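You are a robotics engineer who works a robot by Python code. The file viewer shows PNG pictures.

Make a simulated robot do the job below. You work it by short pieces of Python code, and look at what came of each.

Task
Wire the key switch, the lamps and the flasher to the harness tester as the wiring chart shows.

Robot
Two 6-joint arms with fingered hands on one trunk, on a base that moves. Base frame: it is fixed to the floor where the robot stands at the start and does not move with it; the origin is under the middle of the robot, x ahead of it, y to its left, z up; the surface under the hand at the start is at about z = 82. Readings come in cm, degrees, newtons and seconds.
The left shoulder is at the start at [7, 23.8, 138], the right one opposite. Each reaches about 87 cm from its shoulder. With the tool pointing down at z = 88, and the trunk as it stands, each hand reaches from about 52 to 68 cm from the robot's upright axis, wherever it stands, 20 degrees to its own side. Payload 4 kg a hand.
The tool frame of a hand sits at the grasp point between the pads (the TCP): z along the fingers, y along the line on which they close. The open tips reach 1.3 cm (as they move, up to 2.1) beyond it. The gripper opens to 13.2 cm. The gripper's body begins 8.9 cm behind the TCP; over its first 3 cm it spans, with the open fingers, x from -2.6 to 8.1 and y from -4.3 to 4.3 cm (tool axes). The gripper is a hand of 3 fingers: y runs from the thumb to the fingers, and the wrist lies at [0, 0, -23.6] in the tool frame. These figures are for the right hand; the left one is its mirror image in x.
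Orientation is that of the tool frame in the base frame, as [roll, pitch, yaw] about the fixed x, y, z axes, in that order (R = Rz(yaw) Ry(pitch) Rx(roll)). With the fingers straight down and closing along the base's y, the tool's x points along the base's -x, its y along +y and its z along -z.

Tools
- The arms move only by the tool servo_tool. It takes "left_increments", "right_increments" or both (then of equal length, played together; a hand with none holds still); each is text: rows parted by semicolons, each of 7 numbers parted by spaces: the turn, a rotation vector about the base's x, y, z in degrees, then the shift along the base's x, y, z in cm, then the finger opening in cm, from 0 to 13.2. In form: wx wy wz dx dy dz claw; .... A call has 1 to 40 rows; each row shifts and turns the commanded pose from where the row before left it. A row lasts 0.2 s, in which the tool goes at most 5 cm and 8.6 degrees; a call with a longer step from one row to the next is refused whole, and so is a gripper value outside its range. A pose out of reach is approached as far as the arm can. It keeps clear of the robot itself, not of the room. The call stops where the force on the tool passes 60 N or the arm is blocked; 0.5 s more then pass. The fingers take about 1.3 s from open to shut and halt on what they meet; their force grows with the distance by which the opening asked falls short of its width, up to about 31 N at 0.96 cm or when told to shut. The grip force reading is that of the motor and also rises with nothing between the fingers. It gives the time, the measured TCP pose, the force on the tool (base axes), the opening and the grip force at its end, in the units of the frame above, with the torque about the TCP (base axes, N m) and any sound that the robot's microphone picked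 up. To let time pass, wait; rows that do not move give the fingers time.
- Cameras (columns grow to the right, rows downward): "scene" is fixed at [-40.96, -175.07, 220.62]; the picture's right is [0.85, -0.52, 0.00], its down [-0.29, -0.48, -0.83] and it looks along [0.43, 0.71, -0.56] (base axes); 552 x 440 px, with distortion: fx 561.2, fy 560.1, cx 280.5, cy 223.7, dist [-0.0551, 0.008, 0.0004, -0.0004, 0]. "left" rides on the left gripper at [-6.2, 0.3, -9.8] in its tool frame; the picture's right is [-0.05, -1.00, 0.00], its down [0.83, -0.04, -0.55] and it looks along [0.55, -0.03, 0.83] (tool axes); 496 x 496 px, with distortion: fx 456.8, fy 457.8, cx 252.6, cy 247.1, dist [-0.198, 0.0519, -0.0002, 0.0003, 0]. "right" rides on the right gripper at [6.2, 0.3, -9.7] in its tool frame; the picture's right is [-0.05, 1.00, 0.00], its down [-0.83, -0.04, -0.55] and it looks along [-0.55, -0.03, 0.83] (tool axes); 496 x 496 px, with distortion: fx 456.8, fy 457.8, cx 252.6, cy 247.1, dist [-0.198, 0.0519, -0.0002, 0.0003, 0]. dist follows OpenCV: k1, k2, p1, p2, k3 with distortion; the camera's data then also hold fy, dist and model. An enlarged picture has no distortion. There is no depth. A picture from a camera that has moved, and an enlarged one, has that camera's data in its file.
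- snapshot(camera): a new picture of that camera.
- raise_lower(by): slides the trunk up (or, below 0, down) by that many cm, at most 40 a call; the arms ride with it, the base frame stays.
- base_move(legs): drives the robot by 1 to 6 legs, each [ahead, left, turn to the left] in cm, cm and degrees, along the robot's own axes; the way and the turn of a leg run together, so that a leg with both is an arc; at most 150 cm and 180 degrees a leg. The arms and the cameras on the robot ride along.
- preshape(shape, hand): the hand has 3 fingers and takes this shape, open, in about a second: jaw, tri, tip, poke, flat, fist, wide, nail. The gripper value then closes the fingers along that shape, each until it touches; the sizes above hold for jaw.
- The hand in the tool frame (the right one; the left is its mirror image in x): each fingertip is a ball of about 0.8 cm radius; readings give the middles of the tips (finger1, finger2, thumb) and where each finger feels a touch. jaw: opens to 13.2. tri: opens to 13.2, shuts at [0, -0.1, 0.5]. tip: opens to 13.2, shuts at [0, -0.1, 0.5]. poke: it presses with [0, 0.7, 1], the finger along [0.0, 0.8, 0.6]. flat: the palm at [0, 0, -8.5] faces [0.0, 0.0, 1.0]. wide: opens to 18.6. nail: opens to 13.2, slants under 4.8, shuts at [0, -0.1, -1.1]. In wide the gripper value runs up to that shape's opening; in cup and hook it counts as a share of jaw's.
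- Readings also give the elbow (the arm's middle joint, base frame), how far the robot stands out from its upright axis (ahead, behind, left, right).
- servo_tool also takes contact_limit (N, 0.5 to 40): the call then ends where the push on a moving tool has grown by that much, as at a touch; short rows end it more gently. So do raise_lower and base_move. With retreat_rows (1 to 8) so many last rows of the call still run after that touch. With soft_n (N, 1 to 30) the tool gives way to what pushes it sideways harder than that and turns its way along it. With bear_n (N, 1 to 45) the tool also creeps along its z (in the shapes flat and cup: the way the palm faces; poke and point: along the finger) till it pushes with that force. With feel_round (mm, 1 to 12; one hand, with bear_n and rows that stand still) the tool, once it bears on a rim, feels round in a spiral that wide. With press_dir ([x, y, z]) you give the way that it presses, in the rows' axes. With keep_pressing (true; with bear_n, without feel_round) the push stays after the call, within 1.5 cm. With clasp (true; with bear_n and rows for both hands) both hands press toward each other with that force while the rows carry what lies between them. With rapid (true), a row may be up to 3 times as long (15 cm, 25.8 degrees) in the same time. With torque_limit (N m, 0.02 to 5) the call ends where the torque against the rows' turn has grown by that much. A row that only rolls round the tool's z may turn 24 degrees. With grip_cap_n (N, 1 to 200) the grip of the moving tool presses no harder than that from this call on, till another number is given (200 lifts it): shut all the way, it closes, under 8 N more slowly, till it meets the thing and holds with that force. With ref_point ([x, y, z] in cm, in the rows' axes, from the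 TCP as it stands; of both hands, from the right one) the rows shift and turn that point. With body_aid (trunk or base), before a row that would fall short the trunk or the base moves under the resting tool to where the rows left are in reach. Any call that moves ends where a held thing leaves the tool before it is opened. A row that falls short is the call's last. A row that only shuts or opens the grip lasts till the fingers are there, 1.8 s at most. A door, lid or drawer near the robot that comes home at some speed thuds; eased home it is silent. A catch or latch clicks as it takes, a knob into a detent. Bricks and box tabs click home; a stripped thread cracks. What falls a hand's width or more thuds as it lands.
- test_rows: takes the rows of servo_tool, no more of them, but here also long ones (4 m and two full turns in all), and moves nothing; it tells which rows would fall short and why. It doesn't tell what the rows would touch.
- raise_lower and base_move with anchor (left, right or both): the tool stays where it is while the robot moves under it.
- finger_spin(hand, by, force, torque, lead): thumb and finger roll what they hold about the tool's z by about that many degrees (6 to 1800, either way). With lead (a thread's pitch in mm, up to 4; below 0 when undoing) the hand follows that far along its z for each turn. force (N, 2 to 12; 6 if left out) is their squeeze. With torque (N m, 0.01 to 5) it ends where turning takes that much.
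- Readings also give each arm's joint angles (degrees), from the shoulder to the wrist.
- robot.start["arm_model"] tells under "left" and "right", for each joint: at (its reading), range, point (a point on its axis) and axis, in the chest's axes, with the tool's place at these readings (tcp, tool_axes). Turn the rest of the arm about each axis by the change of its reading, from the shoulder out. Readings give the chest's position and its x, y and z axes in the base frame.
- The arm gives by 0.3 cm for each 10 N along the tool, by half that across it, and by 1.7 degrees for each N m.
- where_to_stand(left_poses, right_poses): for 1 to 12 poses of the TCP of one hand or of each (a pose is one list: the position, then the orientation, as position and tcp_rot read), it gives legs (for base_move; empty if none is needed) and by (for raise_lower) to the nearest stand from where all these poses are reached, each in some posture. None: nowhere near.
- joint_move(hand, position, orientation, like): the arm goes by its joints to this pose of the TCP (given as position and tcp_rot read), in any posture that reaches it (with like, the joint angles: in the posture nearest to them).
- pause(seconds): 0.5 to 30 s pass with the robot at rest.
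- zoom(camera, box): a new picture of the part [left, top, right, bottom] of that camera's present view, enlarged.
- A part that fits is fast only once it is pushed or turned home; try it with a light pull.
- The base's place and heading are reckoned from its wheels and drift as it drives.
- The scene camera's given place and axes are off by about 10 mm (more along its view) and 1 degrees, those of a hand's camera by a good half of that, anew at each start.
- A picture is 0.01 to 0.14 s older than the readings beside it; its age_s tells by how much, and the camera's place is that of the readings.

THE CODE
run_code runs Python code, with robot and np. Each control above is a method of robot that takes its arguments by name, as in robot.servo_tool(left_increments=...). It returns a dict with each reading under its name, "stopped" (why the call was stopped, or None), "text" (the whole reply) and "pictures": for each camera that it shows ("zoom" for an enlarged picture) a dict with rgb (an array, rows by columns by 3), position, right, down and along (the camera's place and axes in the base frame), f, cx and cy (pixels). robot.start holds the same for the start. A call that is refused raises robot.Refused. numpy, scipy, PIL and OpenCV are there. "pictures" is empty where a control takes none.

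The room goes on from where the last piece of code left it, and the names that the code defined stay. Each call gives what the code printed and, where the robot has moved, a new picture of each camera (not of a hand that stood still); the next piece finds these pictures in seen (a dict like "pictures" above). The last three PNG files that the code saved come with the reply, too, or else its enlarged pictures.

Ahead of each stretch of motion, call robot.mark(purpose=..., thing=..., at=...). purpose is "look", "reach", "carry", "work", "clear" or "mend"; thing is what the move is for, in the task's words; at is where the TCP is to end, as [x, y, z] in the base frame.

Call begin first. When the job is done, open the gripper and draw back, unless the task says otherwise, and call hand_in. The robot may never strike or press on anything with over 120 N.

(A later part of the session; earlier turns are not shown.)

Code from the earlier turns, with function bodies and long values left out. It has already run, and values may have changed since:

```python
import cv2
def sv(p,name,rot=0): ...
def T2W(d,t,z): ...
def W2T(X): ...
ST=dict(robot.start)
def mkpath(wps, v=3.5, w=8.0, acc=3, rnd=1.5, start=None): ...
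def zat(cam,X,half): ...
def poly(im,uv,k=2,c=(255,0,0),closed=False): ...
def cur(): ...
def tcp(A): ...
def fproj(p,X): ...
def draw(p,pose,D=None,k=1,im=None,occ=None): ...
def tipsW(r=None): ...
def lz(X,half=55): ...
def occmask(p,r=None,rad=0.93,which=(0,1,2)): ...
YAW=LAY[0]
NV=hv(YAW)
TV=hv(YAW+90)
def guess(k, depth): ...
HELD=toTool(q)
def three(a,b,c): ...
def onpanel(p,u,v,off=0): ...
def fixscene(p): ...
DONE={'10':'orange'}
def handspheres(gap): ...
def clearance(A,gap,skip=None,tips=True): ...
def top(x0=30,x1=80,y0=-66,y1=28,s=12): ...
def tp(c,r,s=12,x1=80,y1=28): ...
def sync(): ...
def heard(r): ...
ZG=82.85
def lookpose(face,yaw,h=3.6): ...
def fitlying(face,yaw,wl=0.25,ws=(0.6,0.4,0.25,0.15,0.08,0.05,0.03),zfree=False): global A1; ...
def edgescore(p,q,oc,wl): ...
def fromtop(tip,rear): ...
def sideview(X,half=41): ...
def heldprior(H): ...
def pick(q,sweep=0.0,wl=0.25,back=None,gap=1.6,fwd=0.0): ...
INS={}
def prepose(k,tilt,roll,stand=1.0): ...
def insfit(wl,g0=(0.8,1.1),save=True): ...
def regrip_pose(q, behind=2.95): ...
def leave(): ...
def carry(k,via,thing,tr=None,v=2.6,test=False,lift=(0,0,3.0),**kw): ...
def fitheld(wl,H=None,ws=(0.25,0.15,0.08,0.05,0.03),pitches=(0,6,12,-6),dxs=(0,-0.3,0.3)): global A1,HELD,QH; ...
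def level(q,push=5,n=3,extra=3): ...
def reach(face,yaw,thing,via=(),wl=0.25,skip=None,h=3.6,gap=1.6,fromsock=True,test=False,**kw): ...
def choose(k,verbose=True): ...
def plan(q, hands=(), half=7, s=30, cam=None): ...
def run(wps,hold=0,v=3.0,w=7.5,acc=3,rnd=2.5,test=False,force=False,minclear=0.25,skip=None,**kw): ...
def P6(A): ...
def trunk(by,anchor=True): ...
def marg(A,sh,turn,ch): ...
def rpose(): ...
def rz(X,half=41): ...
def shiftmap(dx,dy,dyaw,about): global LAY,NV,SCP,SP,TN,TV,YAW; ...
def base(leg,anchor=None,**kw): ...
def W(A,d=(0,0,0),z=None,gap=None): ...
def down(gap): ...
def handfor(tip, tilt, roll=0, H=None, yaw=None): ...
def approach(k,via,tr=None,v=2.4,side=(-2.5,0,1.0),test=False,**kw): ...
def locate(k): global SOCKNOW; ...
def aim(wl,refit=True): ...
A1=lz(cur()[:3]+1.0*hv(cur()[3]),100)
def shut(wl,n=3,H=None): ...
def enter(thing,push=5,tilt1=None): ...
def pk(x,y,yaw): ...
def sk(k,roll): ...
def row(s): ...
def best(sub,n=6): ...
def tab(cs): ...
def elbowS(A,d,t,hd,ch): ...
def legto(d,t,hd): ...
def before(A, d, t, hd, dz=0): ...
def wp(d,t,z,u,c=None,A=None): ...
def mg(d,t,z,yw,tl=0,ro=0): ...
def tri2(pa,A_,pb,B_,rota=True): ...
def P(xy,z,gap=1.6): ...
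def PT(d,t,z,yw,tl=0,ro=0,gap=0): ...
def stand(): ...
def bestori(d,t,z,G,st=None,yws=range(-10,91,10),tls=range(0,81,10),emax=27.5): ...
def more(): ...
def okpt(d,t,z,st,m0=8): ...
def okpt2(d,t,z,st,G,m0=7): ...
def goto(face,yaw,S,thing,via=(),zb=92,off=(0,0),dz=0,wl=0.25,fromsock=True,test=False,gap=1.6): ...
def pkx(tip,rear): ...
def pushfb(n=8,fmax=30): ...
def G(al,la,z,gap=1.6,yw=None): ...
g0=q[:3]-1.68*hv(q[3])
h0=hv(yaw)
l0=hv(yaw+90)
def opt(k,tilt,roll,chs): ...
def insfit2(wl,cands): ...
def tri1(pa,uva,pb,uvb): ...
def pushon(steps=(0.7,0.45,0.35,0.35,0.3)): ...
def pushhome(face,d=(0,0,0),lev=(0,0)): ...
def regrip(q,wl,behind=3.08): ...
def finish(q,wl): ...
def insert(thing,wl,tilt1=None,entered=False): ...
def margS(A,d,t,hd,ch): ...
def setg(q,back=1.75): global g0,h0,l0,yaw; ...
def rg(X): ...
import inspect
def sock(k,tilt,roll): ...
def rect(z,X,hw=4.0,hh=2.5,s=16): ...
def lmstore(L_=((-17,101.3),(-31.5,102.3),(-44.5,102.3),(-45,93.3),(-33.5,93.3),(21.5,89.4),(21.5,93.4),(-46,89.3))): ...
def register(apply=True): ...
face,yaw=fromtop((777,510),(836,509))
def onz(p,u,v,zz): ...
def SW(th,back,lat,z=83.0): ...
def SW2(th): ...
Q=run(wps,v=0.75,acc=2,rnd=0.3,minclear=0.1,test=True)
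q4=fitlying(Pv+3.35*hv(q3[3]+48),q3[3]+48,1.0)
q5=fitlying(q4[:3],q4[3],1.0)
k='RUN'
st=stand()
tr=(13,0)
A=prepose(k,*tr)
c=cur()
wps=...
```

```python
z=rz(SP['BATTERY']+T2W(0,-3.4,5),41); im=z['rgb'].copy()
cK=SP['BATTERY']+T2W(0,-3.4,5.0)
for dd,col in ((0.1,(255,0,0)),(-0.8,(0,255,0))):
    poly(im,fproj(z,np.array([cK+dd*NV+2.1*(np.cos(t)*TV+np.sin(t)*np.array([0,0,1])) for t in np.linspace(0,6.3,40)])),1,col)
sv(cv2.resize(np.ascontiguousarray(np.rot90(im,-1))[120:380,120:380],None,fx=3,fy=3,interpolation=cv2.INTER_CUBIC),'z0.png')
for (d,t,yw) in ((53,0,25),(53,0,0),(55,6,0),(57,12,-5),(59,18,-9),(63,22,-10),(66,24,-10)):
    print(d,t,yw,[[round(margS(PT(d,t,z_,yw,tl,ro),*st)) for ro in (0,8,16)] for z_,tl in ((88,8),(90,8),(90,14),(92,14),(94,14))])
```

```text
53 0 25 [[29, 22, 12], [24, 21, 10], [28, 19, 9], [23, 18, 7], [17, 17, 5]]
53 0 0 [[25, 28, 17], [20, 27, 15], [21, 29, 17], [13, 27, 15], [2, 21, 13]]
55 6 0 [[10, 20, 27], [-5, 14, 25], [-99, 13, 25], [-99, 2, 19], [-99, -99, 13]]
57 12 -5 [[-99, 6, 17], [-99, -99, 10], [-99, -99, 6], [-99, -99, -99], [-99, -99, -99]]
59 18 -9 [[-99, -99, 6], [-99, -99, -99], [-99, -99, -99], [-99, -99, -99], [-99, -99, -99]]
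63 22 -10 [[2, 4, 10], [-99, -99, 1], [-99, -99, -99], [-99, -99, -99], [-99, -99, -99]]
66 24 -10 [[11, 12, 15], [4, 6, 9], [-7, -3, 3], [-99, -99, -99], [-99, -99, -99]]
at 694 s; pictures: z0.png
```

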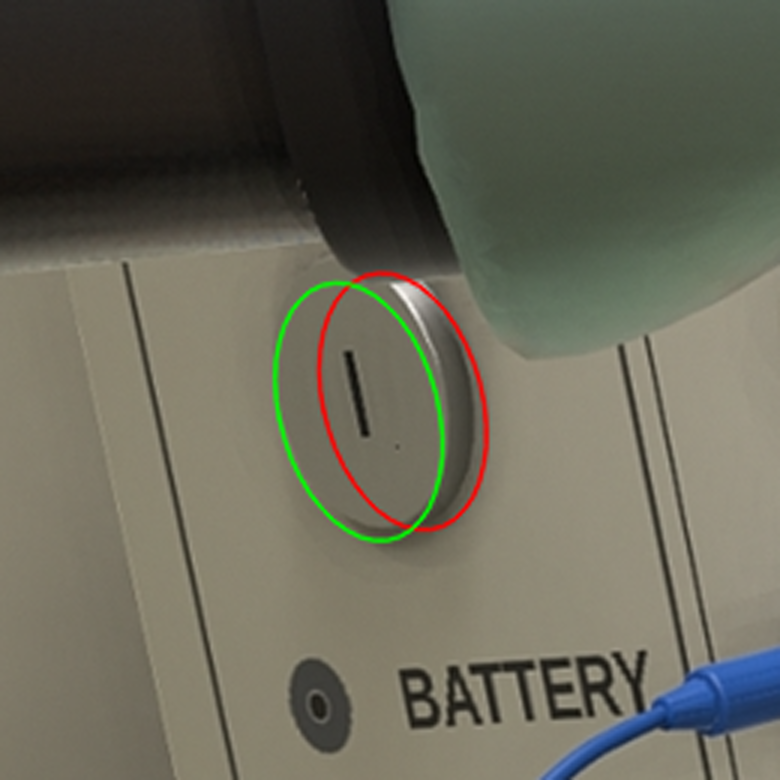

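```python
src=inspect.getsource(clearance).replace("lamp.append(min((np.linalg.norm(X-(c-[0.3,0,0]),axis=1)-1.8-r).min(),(np.hypot(np.maximum(rad-2.3,0),np.maximum(D-0.6-X[:,0],0))-r).min()))",
 "lamp.append((np.hypot(np.maximum(rad-2.15,0),np.maximum(D-0.9-X[:,0],0))-r).min() if k=='BATTERY' else min((np.linalg.norm(X-(c-[0.3,0,0]),axis=1)-1.8-r).min(),(np.hypot(np.maximum(rad-2.3,0),np.maximum(D-0.6-X[:,0],0))-r).min()))")
exec(src)
for kk in ('RUN','BATTERY'):
    for tl,ro in ((13,0),(13,6),(14,8),(15,12),(13,-6)): opt(kk,tl,ro,(st[3],st[3]+1.5,st[3]+3))
ts=(0,5,10,14,18,22,25)
for z_,tl,ro in ((90,3,15),(90,10,15),(93,3,15),(93,10,15),(93,3,24)):
    print('z',z_,'tilt',tl,'roll',ro,ts)
    for d in (54,58,61,64,67,70): print('  ',d,[round(margS(PT(d,t,z_,YAW,tl,ro),*st)) for t in ts])
```

```text
13 0 {'panel': 0.38, 'lamp': -0.11, 'plug': 6.07} [[10, 18, 16], [-99, 12, 19], [-99, -1, 14]]
13 6 {'panel': 0.39, 'lamp': -0.17, 'plug': 5.75} [[18, 18, 16], [11, 20, 19], [-99, 13, 21]]
14 8 {'panel': 0.41, 'lamp': -0.01, 'plug': 5.67} [[20, 18, 17], [16, 20, 20], [8, 18, 22]]
15 12 {'panel': 0.42, 'lamp': 0.13, 'plug': 5.55} [[20, 18, 17], [21, 20, 20], [15, 23, 23]]
13 -6 {'panel': 0.38, 'lamp': 0.47, 'plug': 6.49} [[-99, 7, 17], [-99, -99, 12], [-99, -99, -4]]
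13 0 {'panel': 0.38, 'lamp': -0.02, 'plug': 6.85} [[13, 10, 7], [16, 13, 11], [15, 16, 14]]
13 6 {'panel': 0.39, 'lamp': 0.26, 'plug': 6.39} [[13, 10, 7], [16, 13, 11], [19, 16, 14]]
14 8 {'panel': 0.41, 'lamp': 0.41, 'plug': 6.25} [[13, 9, 7], [16, 13, 11], [18, 16, 15]]
15 12 {'panel': 0.42, 'lamp': 0.36, 'plug': 5.97} [[13, 9, 8], [16, 13, 12], [18, 16, 15]]
13 -6 {'panel': 0.38, 'lamp': -0.13, 'plug': 7.36} [[14, 11, 8], [11, 14, 12], [-1, 13, 15]]
z 90 tilt 3 roll 15 (0, 5, 10, 14, 18, 22, 25)
   54 [16, 25, 10, -99, -99, -99, -99]
   58 [17, 24, 17, 7, -99, -99, -99]
   61 [18, 24, 22, 15, 7, -1, -99]
   64 [20, 24, 26, 20, 15, 10, 8]
   67 [23, 26, 29, 24, 20, 17, 15]
   70 [27, 28, 31, 28, 25, 23, 21]
z 90 tilt 10 roll 15 (0, 5, 10, 14, 18, 22, 25)
   54 [21, 23, 5, -99, -99, -99, -99]
   58 [22, 26, 13, -2, -99, -99, -99]
   61 [23, 29, 18, 9, -4, -99, -99]
   64 [25, 30, 23, 16, 9, 2, -2]
   67 [27, 31, 26, 21, 16, 12, 10]
   70 [30, 32, 30, 25, 21, 18, 17]
z 93 tilt 3 roll 15 (0, 5, 10, 14, 18, 22, 25)
   54 [14, 17, -99, -99, -99, -99, -99]
   58 [14, 23, 8, -99, -99, -99, -99]
   61 [15, 21, 15, 5, -99, -99, -99]
   64 [16, 21, 21, 14, 6, -1, -99]
   67 [18, 22, 25, 20, 15, 11, 9]
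   70 [22, 24, 27, 25, 21, 18, 16]
z 93 tilt 10 roll 15 (0, 5, 10, 14, 18, 22, 25)
   54 [18, 14, -99, -99, -99, -99, -99]
   58 [19, 20, -2, -99, -99, -99, -99]
   61 [19, 23, 10, -99, -99, -99, -99]
   64 [21, 27, 16, 7, -99, -99, -99]
   67 [22, 27, 22, 15, 8, 2, -3]
   70 [25, 28, 26, 21, 16, 12, 10]
z 93 tilt 3 roll 24 (0, 5, 10, 14, 18, 22, 25)
   54 [3, 11, 15, -99, -99, -99, -99]
   58 [6, 11, 20, 10, -99, -99, -99]
   61 [8, 12, 19, 17, 8, -6, -99]
   64 [11, 14, 19, 22, 15, 9, 5]
   67 [14, 17, 20, 24, 21, 16, 14]
   70 [20, 21, 23, 26, 26, 22, 20]
at 694 s; pictures: none, as the robot has not moved
```

```python
T2={'RUN':sock('RUN',15,10),'red':pkx((632,468),(627,527)),'BATT':sock('BATTERY',14,8),
    'trans':[PT(54,4,93,10,10,6),PT(58,14,93,-9,10,10),PT(62,21,93.5,-10,10,10),PT(66,24,94,-10,12,8)],'brown':pkx((227,433),(287,420)),'TAIL':sock('TAIL',14,10)}
keys=list(T2); res=[]
for hd in (-15,-20,-25,-30,-35,-40,-45):
    a=np.radians(abs(hd-YAW)); dmax=32-23.5*(np.cos(a)+np.sin(a))
    for d in (dmax,dmax-2,dmax-4):
        for t in range(-26,-1,3):
            for ch in (136,138,140,142):
                r=[]
                for k_ in keys[:4]:
                    r.append(min(margS(A,d,t,hd,ch) for A in T2[k_]))
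                    if r[-1]<-5: break
                if len(r)==4: res.append((round(min(r),1),round(d,1),t,hd,ch,np.round(r)))
res.sort(key=lambda a:-a[0])
for r in res[:14]: print(r, max(elbowS(X,*r[1:5])[1][1] for X in T2['BATT']+T2['trans'] if elbowS(X,*r[1:5])[1] is not None).round(1), round(min(margS(A,*r[1:5]) for A in T2['brown'])))
tab([(-1.3,-14.8,-42.8,137.9),(-1.3,-14.8,-42.8,140)])
```

```text
(np.float64(11.4), np.float64(-4.8), -11, -45, 140, array([18., 12., 24., 11.])) 28.6 -2
(np.float64(10.9), np.float64(-2.3), -17, -40, 140, array([15., 11., 25., 11.])) 25.7 -99
(np.float64(8.5), np.float64(-2.8), -11, -45, 142, array([24.,  8., 23., 12.])) 29.1 11
(np.float64(7.7), np.float64(-0.3), -17, -40, 142, array([21.,  8., 24., 11.])) 26.1 1
(np.float64(7.6), np.float64(-0.3), -20, -40, 142, array([10., 16., 23.,  8.])) 24.0 -99
(np.float64(7.4), np.float64(-4.8), -11, -45, 142, array([ 7., 12., 22., 17.])) 27.6 13
(np.float64(7.3), np.float64(0.6), -23, -35, 140, array([ 7., 13., 21., 11.])) 22.8 -99
(np.float64(7.2), np.float64(-2.8), -14, -45, 142, array([16., 15., 22.,  7.])) 26.9 -7
(np.float64(7.0), np.float64(1.6), -26, -30, 136, array([15.,  7., 23.,  9.])) 22.1 -99
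(np.float64(6.7), np.float64(-4.3), -14, -40, 138, array([17.,  7., 26., 16.])) 26.9 -99
(np.float64(6.5), np.float64(-4.8), -8, -45, 142, array([16.,  6., 28., 20.])) 29.2 22
(np.float64(6.4), np.float64(-4.8), -14, -45, 140, array([ 9., 13., 22.,  6.])) 26.5 -99
(np.float64(6.3), np.float64(-1.4), -20, -35, 138, array([13.,  6., 23., 15.])) 23.9 -99
(np.float64(6.2), np.float64(-4.3), -14, -40, 140, array([ 6.,  7., 21., 20.])) 25.8 10
                           RUN    red   BATT  trans  brown   TAIL
(-1.3, -14.8, -42.8, 137.9)    23      8     15    -99    -99    -99
(-1.3, -14.8, -42.8, 140)    26      9     19     -2    -99    -99
at 694 s; pictures: none, as the robot has not moved
```

```python
res=[]
for hd in (-38,-40,-42,-44,-46):
    a=np.radians(abs(hd-YAW)); dmax=32-23.5*(np.cos(a)+np.sin(a))
    for d in (-1,-2,-3,-4,-5):
        if d>dmax: continue
        for t in (-17,-16,-15,-14,-13,-12,-11):
            for ch in (140,141,142):
                r=[]
                for k_ in keys[:5]:
                    r.append(min(margS(A,d,t,hd,ch) for A in T2[k_]))
                    if r[-1]<4: break
                if len(r)==5 and r[-1]>=4:
                    e=[max(elbowS(X,d,t,hd,ch)[1][1] for X in T2[k_]) for k_ in ('BATT','trans','brown')]
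                    res.append((round(min(r),1),round(d,1),t,hd,ch,np.round(r),np.round(e,1)))
res.sort(key=lambda a:-a[0])
for r in res[:16]: print(r)
```

```text
(np.float64(11.0), -4, -12, -44, 142, array([11., 11., 25., 16., 12.]), array([20.7, 27.4, 31.3]))
(np.float64(10.5), -5, -11, -44, 141, array([11., 10., 24., 17., 12.]), array([21. , 27.7, 32. ]))
(np.float64(9.7), -3, -14, -42, 142, array([11., 10., 24., 16., 11.]), array([19.8, 26.5, 30.5]))
(np.float64(9.1), -3, -12, -44, 142, array([20.,  9., 25., 14., 11.]), array([22. , 28.2, 31.6]))
(np.float64(9.0), -4, -13, -42, 141, array([11.,  9., 24., 18., 10.]), array([20.1, 26.8, 31.3]))
(np.float64(8.9), -4, -11, -44, 142, array([15.,  9., 27., 18., 15.]), array([21.6, 28. , 32. ]))
(np.float64(8.6), -2, -16, -40, 142, array([10.,  9., 24., 17.,  9.]), array([18.7, 25.5, 29.6]))
(np.float64(8.5), -4, -11, -44, 141, array([19.,  9., 25., 15., 10.]), array([22.3, 28.5, 32.3]))
(np.float64(8.5), -4, -11, -46, 142, array([17., 13., 24., 12.,  8.]), array([22.1, 28.3, 31.4]))
(np.float64(8.3), -5, -12, -42, 140, array([10.,  8., 23., 19., 11.]), array([20.2, 27. , 32. ]))
(np.float64(7.7), -3, -15, -40, 141, array([10.,  8., 23., 18.,  9.]), array([19. , 25.9, 30.4]))
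(np.float64(7.7), -2, -14, -42, 142, array([19.,  8., 25., 14.,  9.]), array([21. , 27.3, 30.7]))
(np.float64(7.4), -3, -13, -42, 142, array([15.,  7., 26., 18., 14.]), array([20.7, 27.1, 31.2]))
(np.float64(7.4), -4, -13, -44, 142, array([ 7., 13., 22., 15.,  9.]), array([19.8, 26.8, 30.5]))
(np.float64(7.2), -4, -12, -42, 142, array([ 8.,  7., 23., 21., 18.]), array([20.3, 26.8, 31.5]))
(np.float64(7.1), -3, -11, -46, 142, array([23., 11., 22.,  9.,  7.]), array([23.3, 29. , 31.5]))
at 694 s; pictures: none, as the robot has not moved
```

```python
tab([(-4.3,-14,-40,137.9),(-4.3,-15,-41,137.9),(-4,-15.5,-40,137.9),(-3.5,-16.5,-40,137.9),(-3.5,-16,-39,137.9),(-5,-14,-42,137.9)])
S=(-4,-15.5,-40)
for X in T2['red']:
    B=before(np.r_[X,0],*S); print(W2T(B[:3]).round(1))
Bred=before(np.r_[T2['red'][0],0],*S)
Q=run([np.r_[c[:2],87,c[3:6],0],np.r_[Bred[:2],88,Bred[3:]],Bred],test=True,v=5,w=8.5)
for tl,ro in ((15,10),(16,10),(17,8),(16,12),(15,14),(17,0),(14,-6)): st=(*S,137.9); opt('RUN',tl,ro,(137.9,))
```

```text
RUN    red   BATT  trans  brown   TAIL
(-4.3, -14, -40, 137.9)     17      7     26     16    -99    -99
(-4.3, -15, -41, 137.9)     16     10     24     11    -99    -99
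(-4, -15.5, -40, 137.9)     15     10     25     12    -99    -99
(-3.5, -16.5, -40, 137.9)    16     10     24      9    -99    -99
(-3.5, -16, -39, 137.9)     17      8     26     14    -99    -99
(-5, -14, -42, 137.9)       14     10     24     11    -99    -99
[ 36.6 -23.4  82.8]
[ 36.6 -23.4  88.8]
rows 28 margin (11.6, (24, array([  -1.,   -6.,  105.,   -6., -103.,  -53.]))) {'panel': 24.92, 'lamp': 23.56, 'plug': 9.0} every row is in reach
15 10 {'panel': 0.42, 'lamp': 0.14, 'plug': 5.6} [[15, 23, 26]]
16 10 {'panel': 0.43, 'lamp': 0.28, 'plug': 5.61} [[17, 25, 26]]
17 8 {'panel': 0.43, 'lamp': 0.41, 'plug': 5.69} [[17, 25, 25]]
16 12 {'panel': 0.43, 'lamp': 0.29, 'plug': 5.55} [[19, 26, 27]]
15 14 {'panel': 0.42, 'lamp': 0.11, 'plug': 5.5} [[18, 25, 28]]
17 0 {'panel': 0.43, 'lamp': 0.46, 'plug': 6.1} [[5, 16, 16]]
14 -6 {'panel': 0.4, 'lamp': 0.56, 'plug': 6.5} [[-99, -99, 3]]
at 694 s; pictures: scene
```

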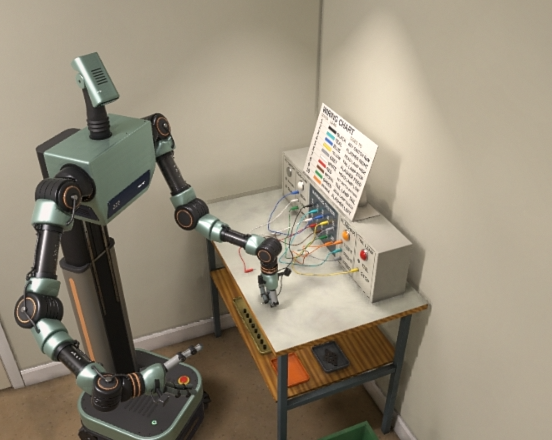

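```python
tr=(16,8); A=prepose(k,*tr); A[2]-=0.2; c=cur(); st=stand()
M=PT(51,-10,91,75,6,0); B=before(M,*S); print(W2T(B[:3]),B[3:],legto(*S))
w1=[np.r_[c[:2],86,c[3:6],0],PT(45,-33,88.5,135,2,0),B]
Q=run(w1,test=True)
def part2(A): return [PT(54,4,92.5,20,9,6),PT(58,15,92.5,YAW,10,10),PT(62,22,92,YAW-1,12,10),np.r_[A[:3]+T2W(-5,0.2,1.2),A[3:],0],np.r_[A[:3]+T2W(-2.2,0,0.5),A[3:],0],np.r_[A,0]]
Q2=mkpath(part2(A),3.0,7.5,3,2.5,start=M[:6])
print([round(margS(X,*S,137.9)) for X in Q2]); print(np.round([elbowS(X,*S,137.9)[1][1] for X in Q2],1))
```

```text
[ 48.24 -17.83  91.  ] [60.7  6.   0.   0. ] [5.6, -3.2, 14.3]
rows 19 margin (6.5, (16, array([   9.,   13.,   96.,    8., -108.,   30.]))) {'panel': 21.62, 'lamp': 21.43, 'plug': 9.0} every row is in reach
[6, 6, 7, 7, 8, 9, 10, 12, 14, 17, 22, 28, 22, 17, 14, 13, 14, 18, 23, 27, 29, 26]
[ 3.9  4.2  5.1  6.7  8.5 10.4 12.3 14.2 16.2 18.3 20.6 22.7 24.6 26.  26.6 26.6 26.2 24.7 22.4 19.3 17.3 16.6]
at 694 s; pictures: scene
```

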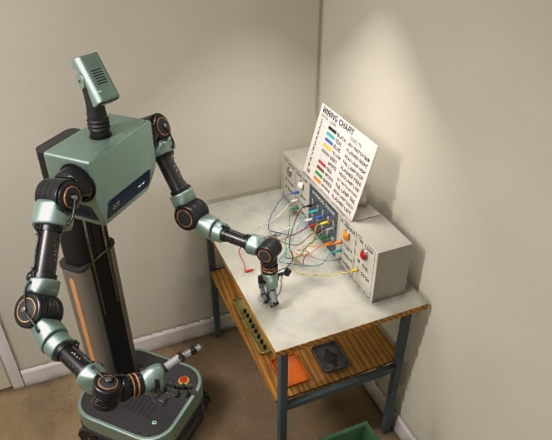

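```python
INS.update(k=k,tilt=tr[0],roll=tr[1],colour='black')
robot.mark(purpose='carry',thing='black lead, plug to key switch RUN',at=list(tcp(A).round(1)))
run(w1,grip_cap_n=9)
base(legto(*S)); register(); st=stand(); print(st, ST['left_finger_gap'])
A=prepose(k,*tr); A[2]-=0.2
Q=run(part2(A),test=True,skip=k); print(max(elbowS(X,*st)[1][1] for X in Q))
sv(top(),'z1.png')
```

```text
t 698.4 19 rows err [-0.05  0.04 -0.17  0.2  -0.2   0.  ] F [-1.1, 0.7, -0.5] gap 0.53 stop None [] []
base [-6.59, -14.85, -39.8] None [ 48.84 -17.43  90.95  75.31   6.     0.1 ] [0.1, -0.2, 0.0]
skip (21.5, 89.4) 0.7
register 7 shift d,t [-0.12  0.28] yaw 0.17 cam [ 0.   -0.01 -0.07 -0.06  0.08 -0.01] res 0.007472035977975736
(np.float64(-4.266672494217314), np.float64(-15.676291201272365), -39.8, 137.92) 0.53
rows 21 margin (6.7, (0, array([   8.,   15.,   98.,   10., -108.,   24.]))) {'panel': 2.28, 'lamp': 1.77, 'plug': 6.68} every row is in reach
26.287955952437517
at 700 s; pictures: scene, right, left, z1.png
```

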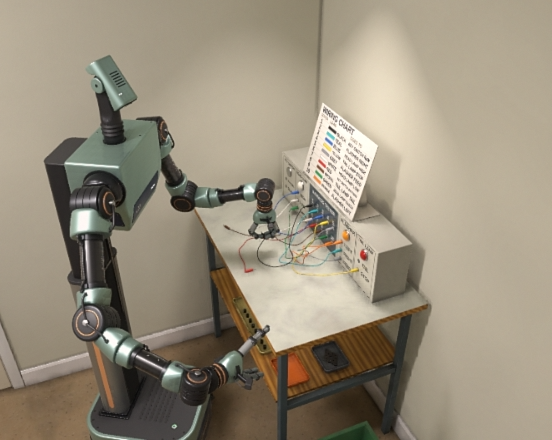

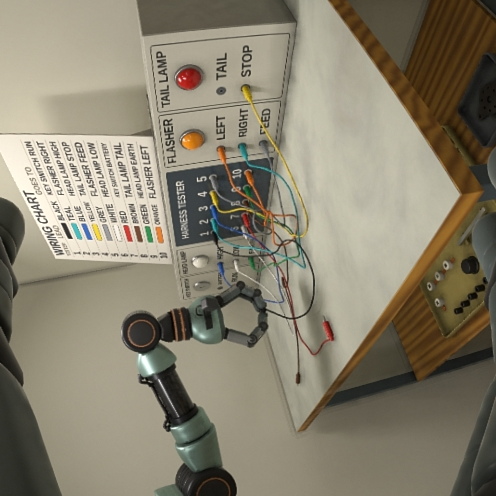

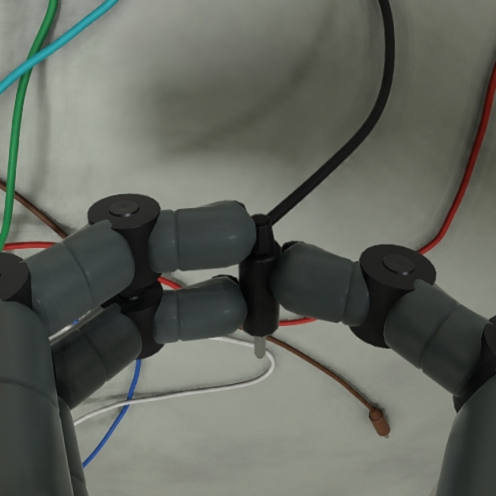

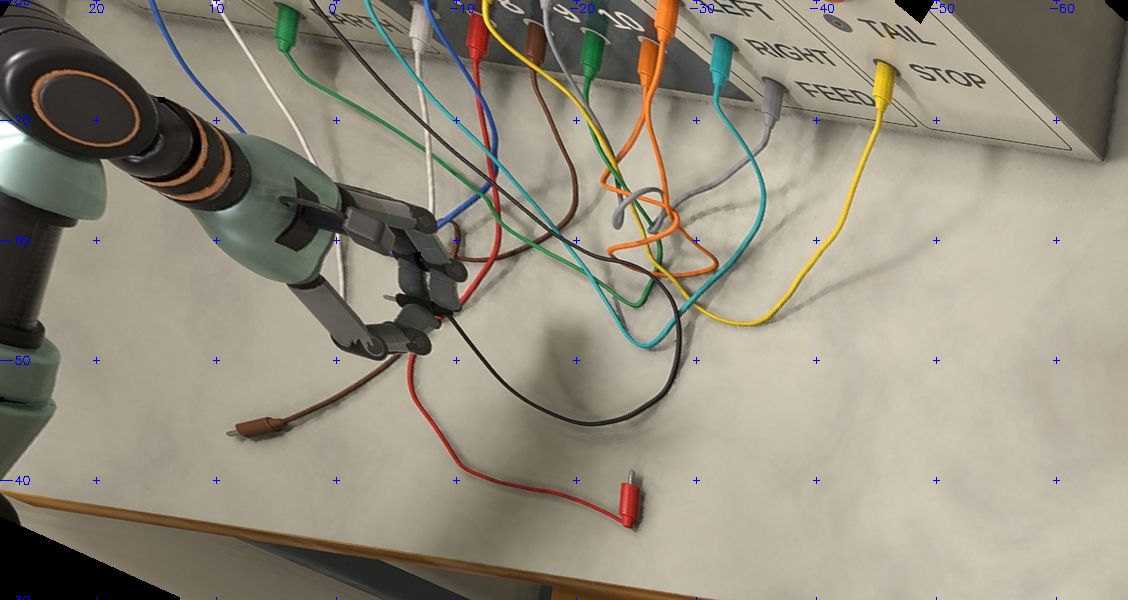

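```python
run(part2(A),skip=k,hold=1,grip_cap_n=9)
print(aim(1.0)); sv(top(),'z1.png')
```

```text
t 705.4 22 rows err [ 0.19 -0.06 -0.11  0.03 -0.04 -0.02] F [0.1, -0.3, -0.1] gap 0.46 stop None [] []
held [ 2.   -0.21 -0.91] yaw/pitch in hand [4.41 4.62] scores [(0.98, 5), (0.98, 4), (0.97, 4), (0.97, 4)]
sockets ['RUN'] 0.85 off model [-0.    0.22  0.  ] tip rel [-0.7  -0.14  0.  ] plug yaw/pitch -0.7 21.0 gap 0.46
True
at 705 s; pictures: scene, left, z0.png, z1.png
```

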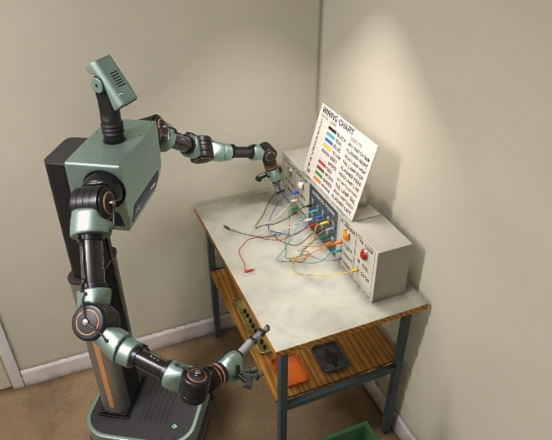

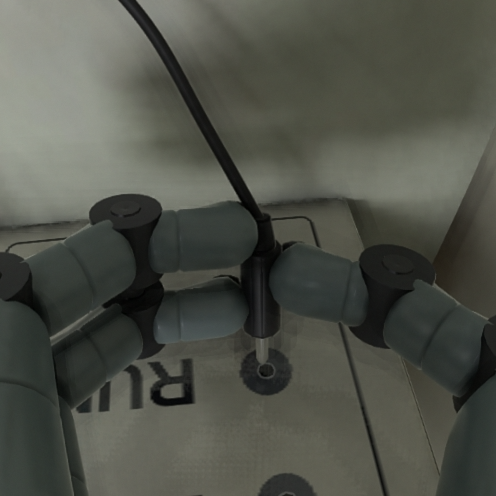

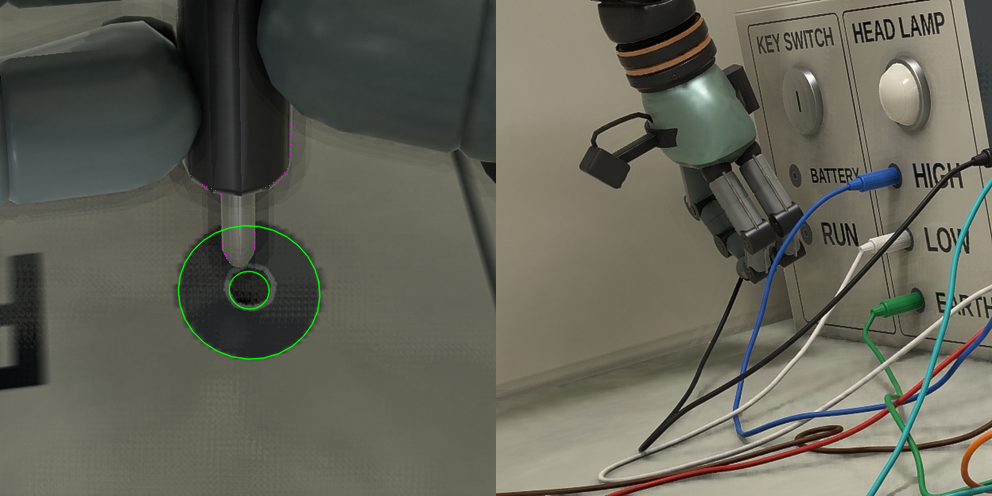

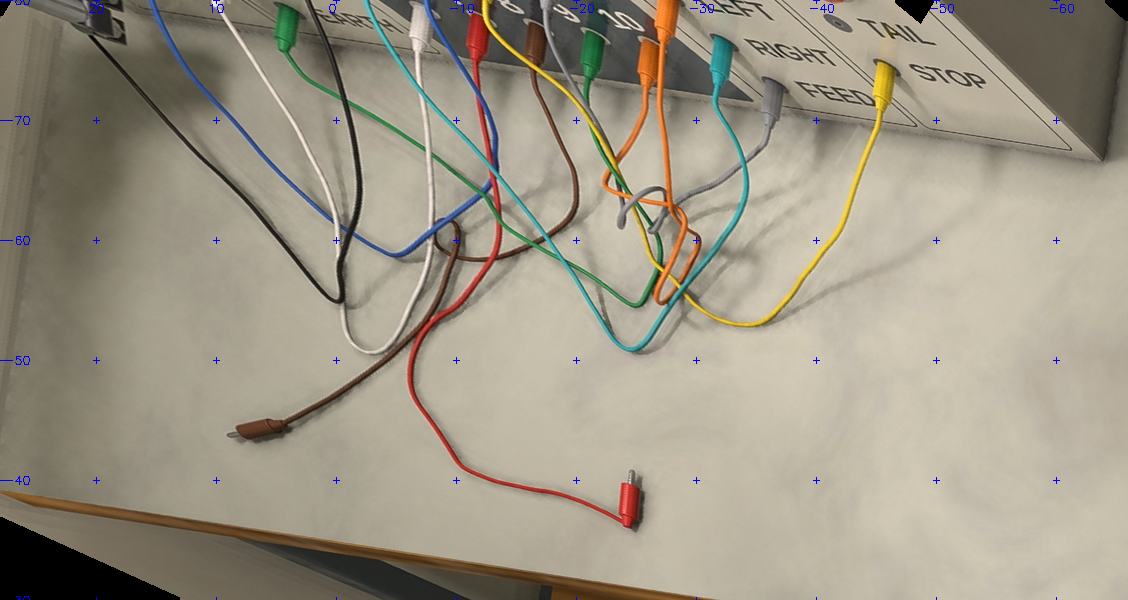

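```python
ok=insert('black lead, plug into key switch RUN',1.0); print(ok,len(DONE))
```

```text
mouth F [0.08 0.11 0.7 ] t 709.0 moved [ 0.13 -0.14  1.27] ytr [-13.    18.39   8.17] F [-1.96  0.91 -0.7 ] gap 0.41 gf 7.2 stop None []
face rel [-0.92  0.03  0.01] yaw/pitch 0.1 -1.3 score 0.87
face rel [-0.66 -0.06 -0.11] yaw/pitch 1.5 5.0 score 0.78
todo [ 0.12 -0.12 -0.44]
 push 0 F [-5.98  0.59 -0.49] thumb [-3.43  1.08  0.1 ] gap 0.09 []
 push 1 F [-9.81  0.78  0.32] thumb [-2.94  1.12  0.08] gap 0.1 []
 push 2 F [-12.39   0.78  -0.72] thumb [-2.73  1.11  0.17] gap 0.12 ['heard: snap']
True 18
at 715 s; pictures: scene, left, z0.png
```

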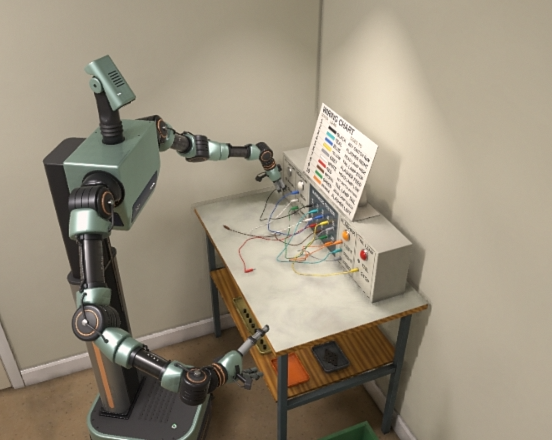

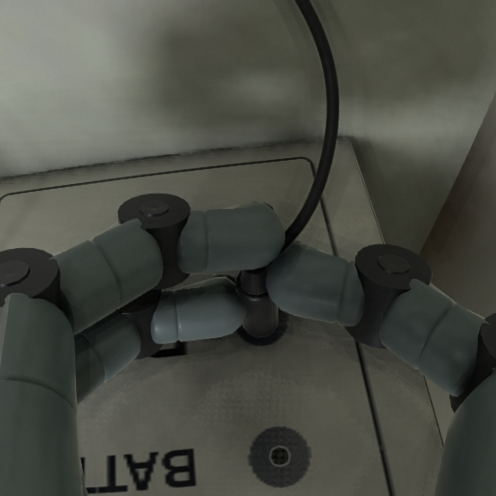

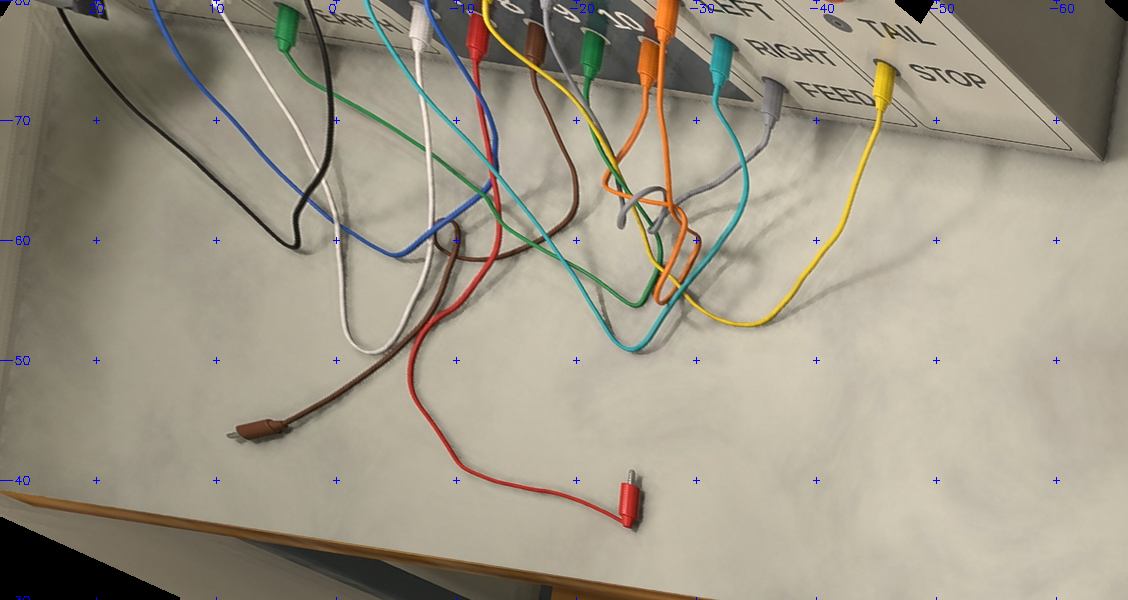

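```python
face,yaw=fromtop((632,470),(627,528)); print(face,yaw,cur())
def reach2(face,yaw,thing,via,wl=0.25,test=False,gap=1.6,h=3.6):
    LP=lookpose(face,yaw,h); LP[6]=gap
    w=leave()+[np.r_[v_[:6],gap] for v_ in via]+[np.r_[LP[:2],LP[2]+2.0,LP[3:]],LP]
    if test: return run(w,skip=INS.get('k'),test=True)
    robot.mark(purpose='reach',thing=thing,at=list(tcp(np.r_[LP[:2],ZG,LP[3:6]]).round(1)))
    run(w,skip=INS.get('k'),hold=1)
    q=fitlying(face,yaw,wl); sv(np.hstack([draw(A1,q,occ=occmask(A1)),sideview(SP[INS['k']]-2*NV)]),'z0.png'); return q
via=[PT(62,20,93,YAW,10,11),PT(56,10,93,YAW,9,10),PT(49,-6,90.5,YAW+2,7,3)]
Q=reach2(face,yaw,'red lead',via,test=True); st=stand()
print([round(margS(X,*st)) for X in Q]); print(np.round([elbowS(X,*st)[1][1] for X in Q],1))
```

```text
[ 39.38 -24.54  82.54] -4.927109947648984 [ 75.75  13.39  89.53 -13.23  23.13   7.92]
rows 24 margin (10.7, (20, array([  -2.,   -3.,  107.,   -4., -104.,  -56.]))) {'panel': 0.58, 'lamp': 1.13, 'plug': 6.21} every row is in reach
[24, 27, 27, 22, 17, 16, 16, 17, 18, 20, 22, 27, 26, 23, 20, 18, 16, 14, 13, 11, 11, 11, 10, 10, 10]
[16.6 17.3 19.2 21.8 24.2 24.9 25.  25.1 25.1 24.9 24.3 23.1 21.5 19.7 17.5 15.1 12.5  9.9  7.2  4.4  1.7 -0.9 -2.7 -2.7 -2.6]
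at 715 s; pictures: scene
```

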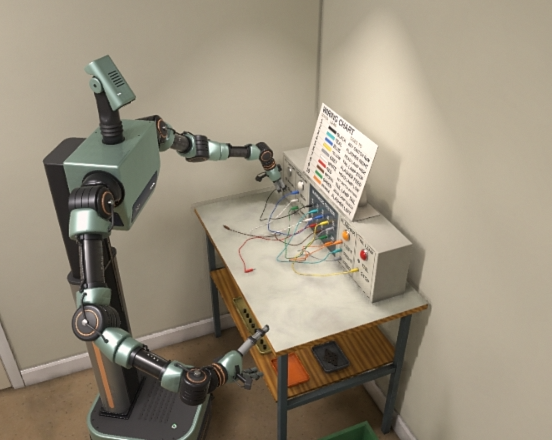

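```python
q=reach2(face,yaw,'red lead',via)
setg(q,1.8)
z=lz(q[:3]-2.0*h0+1.5*l0,150); im=z['rgb'].copy()
for al in np.arange(-3,2.1,1):
    for la in np.arange(-2,6.1,1):
        u=fproj(z,np.r_[(g0+al*h0+la*l0)[:2],82.25]); cv2.circle(im,(int(u[0]),int(u[1])),2 if (al or la) else 4,(0,0,255),-1)
sv(np.hstack([im,sideview(q[:3]-2*h0+2*l0,41)]),'z1.png')
```

```text
t 720.3 25 rows err [-0.44 -0.15  0.18 -0.37  0.5   0.1 ] F [0.1, -0.5, 0.3] gap 1.45 stop None [] []
lying [ 39.52 -24.46  82.54  -5.11   0.  ] score 0.96 free fit [ 39.63 -24.46  82.4   -5.24   2.2 ] 0.94
at 720 s; pictures: scene, left, z0.png, z1.png
```

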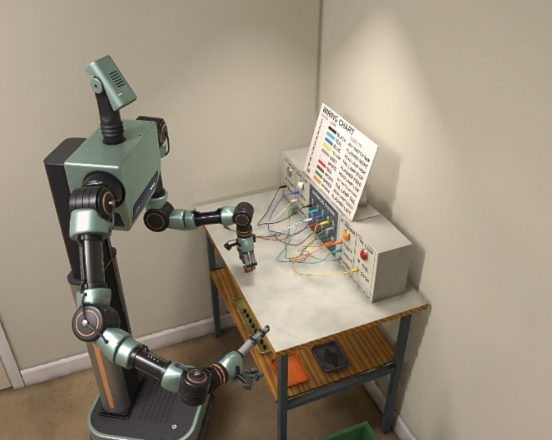

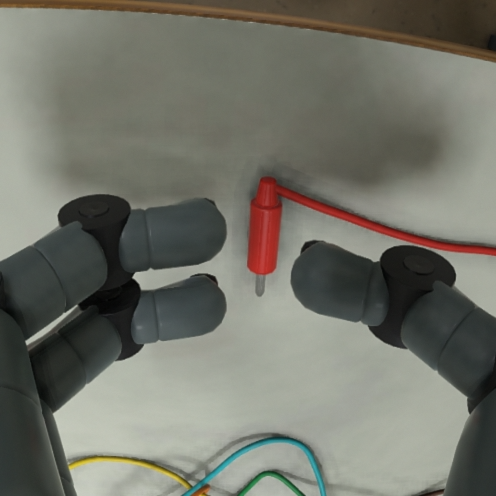

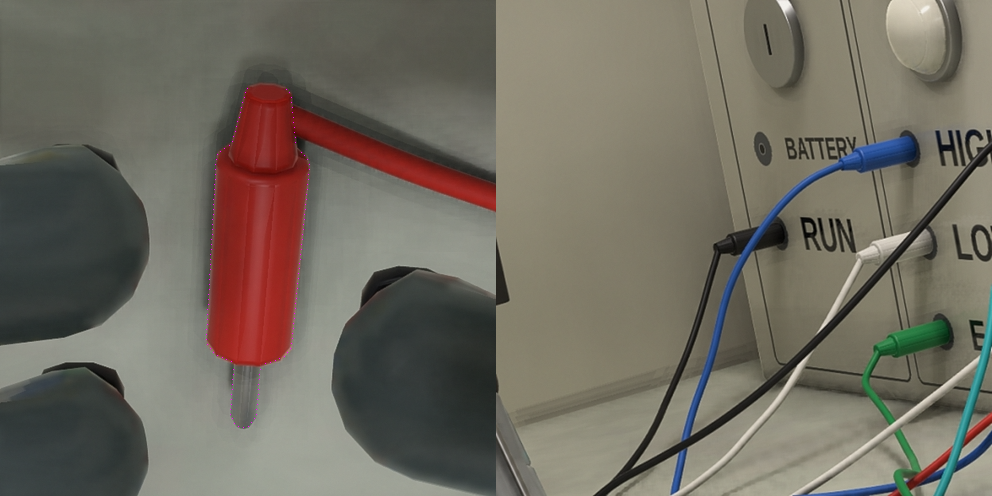

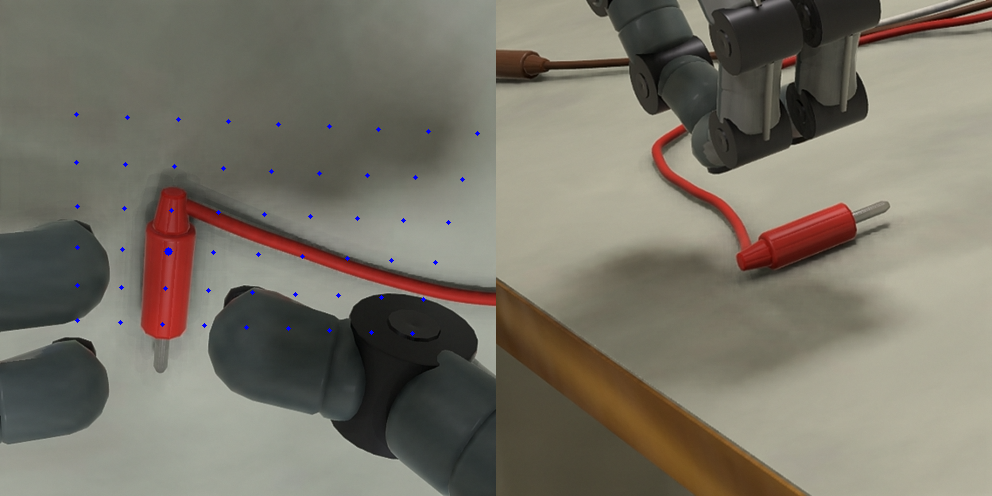

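```python
setg(q,1.78); yw=yaw-12
run([G(0,0.05,84.7,yw=yw),G(0,0.05,83.0,yw=yw)],v=0.75,acc=2,rnd=0.4,minclear=0.1,hold=1)
print(rg(cur()),tipsW()[:,2])
q5=fitlying(q[:3],q[3],0.25); print(rg(q5),rg(cur()),q5[3]-cur()[3])
if 1.55<rg(q5)[0]-rg(cur())[0]<2.1 and abs(rg(q5)[1]-rg(cur())[1])<0.4:
    if down(1.6): print(shut(0.25),HELD)
```

```text
t 722.9 9 rows err [ 0.38  0.04  0.04  0.41 -0.2  -0.2 ] F [0.4, -0.4, -0.9] gap 1.45 stop None [] []
(0.37, 0.13) [82.94 82.94 83.13]
lying [ 39.98 -24.61  82.54  -4.98   0.  ] score 0.82 free fit [ 39.73 -24.57  82.81  -5.06  -0.14] 0.89
(2.25, -0.11) (0.37, 0.13) 11.718126241863324
down: tips z [82.69 82.69 82.88] touch [[-1.13, 1.58, -0.33], [1.28, 1.58, -0.2], [0.1, -1.49, -0.23]] F [0.1, 0.2, 3.9]
shut: gap 0.77 gf 4.7 [[-1.2, 1.05, -1.08], [1.25, 1.21, -1.13], [-0.02, -1.21, -1.33]]
held [ 1.78 -0.18 -0.97] yaw/pitch in hand [6.41 1.24] scores [(0.88, 1), (0.87, 1), (0.87, 1), (0.85, 1)]
True (array([ 1.78, -0.18, -0.97]), array([ 0.99, -0.11, -0.02]))
at 725 s; pictures: scene, left, z0.png
```

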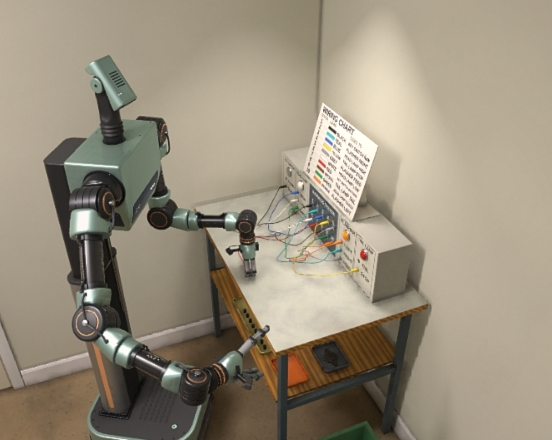

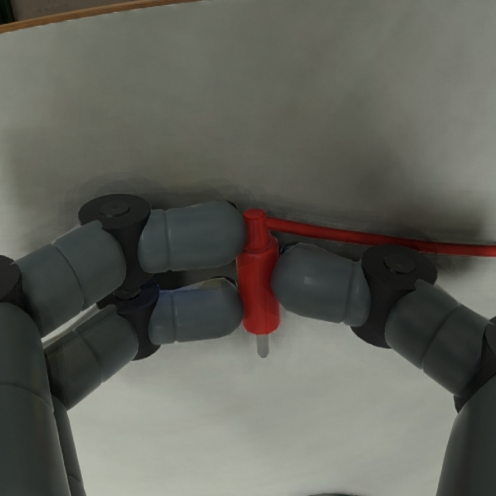

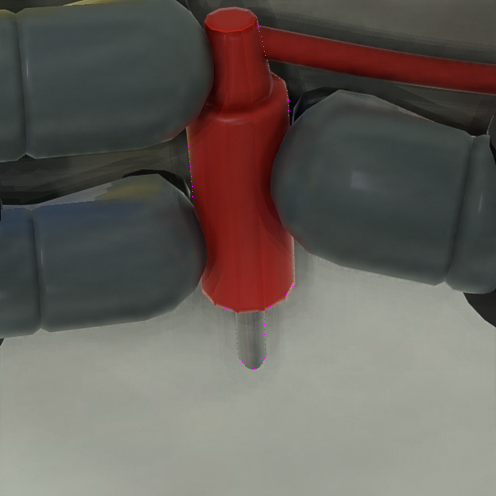

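```python
k='BATTERY'; st=stand()
for tl,ro in ((13,8),(14,8),(14,10),(13,10),(15,8),(14,12)): opt(k,tl,ro,(st[3],))
tr=(14,8); A=prepose(k,*tr); A[2]-=0.2; c=cur()
wps=[np.r_[c[:2],86,c[3:6],0],PT(48,-7,90,YAW-3,6,2),PT(55,6,93,YAW-3,9,8),PT(59,15,94,YAW-3,10,11),PT(63.5,22,94.3,YAW-4,11,11),np.r_[A[:3]+T2W(-4.5,0,0.8),A[3:],0],np.r_[A[:3]+T2W(-2.2,0,0.4),A[3:],0],np.r_[A,0]]
Q=run(wps,test=True,skip=k); print([round(margS(X,*st)) for X in Q]); print(np.round([elbowS(X,*st)[1][1] for X in Q],1))
```

```text
13 8 {'panel': 0.52, 'lamp': 0.42, 'plug': 2.06} [[21, 27, 26]]
14 8 {'panel': 0.52, 'lamp': 0.5, 'plug': 1.99} [[23, 27, 26]]
14 10 {'panel': 0.52, 'lamp': 0.39, 'plug': 1.93} [[25, 27, 26]]
13 10 {'panel': 0.52, 'lamp': 0.31, 'plug': 2.01} [[23, 28, 26]]
15 8 {'panel': 0.53, 'lamp': 0.58, 'plug': 1.91} [[25, 26, 26]]
14 12 {'panel': 0.53, 'lamp': 0.31, 'plug': 1.87} [[26, 28, 26]]
rows 23 margin (14.1, (4, array([  -3.,    8.,  107.,    5., -101.,  -62.]))) {'panel': 2.24, 'lamp': 1.77, 'plug': 2.45} every row is in reach
[13, 13, 13, 15, 14, 14, 14, 16, 17, 19, 21, 23, 26, 27, 22, 18, 14, 13, 13, 14, 18, 23, 26, 26]
[-1.8 -1.8 -1.9 -1.   1.5  4.2  7.   9.9 12.6 15.1 17.4 19.5 21.4 23.  24.4 25.4 26.  26.1 25.9 25.2 23.6 20.8 18.8 18.1]
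at 725 s; pictures: scene
```

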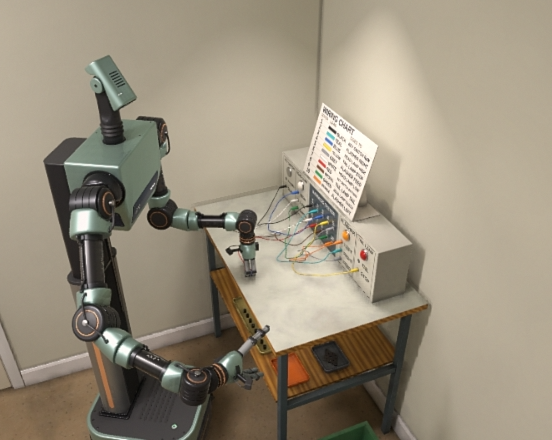

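```python
INS.update(k=k,tilt=tr[0],roll=tr[1],colour='red')
robot.mark(purpose='carry',thing='red lead, plug to key switch BATTERY',at=list(tcp(A).round(1)))
run(wps,skip=k,hold=1,grip_cap_n=9)
print(aim(0.25)); sv(top(),'z1.png')
```

```text
t 730.2 24 rows err [ 0.06 -0.1  -0.13 -0.24 -0.06  0.06] F [-0.1, 0.1, -0.4] gap 0.52 stop None [] []
held [ 1.76 -0.19 -0.9 ] yaw/pitch in hand [6.13 1.28] scores [(0.99, 1), (0.99, 2), (0.99, 1), (0.99, 1)]
sockets ['BATTERY'] 0.89 off model [-0.    0.25  0.  ] tip rel [-0.92 -0.34 -0.15] plug yaw/pitch -2.4 15.9 gap 0.52
True
at 730 s; pictures: scene, left, z0.png, z1.png
```

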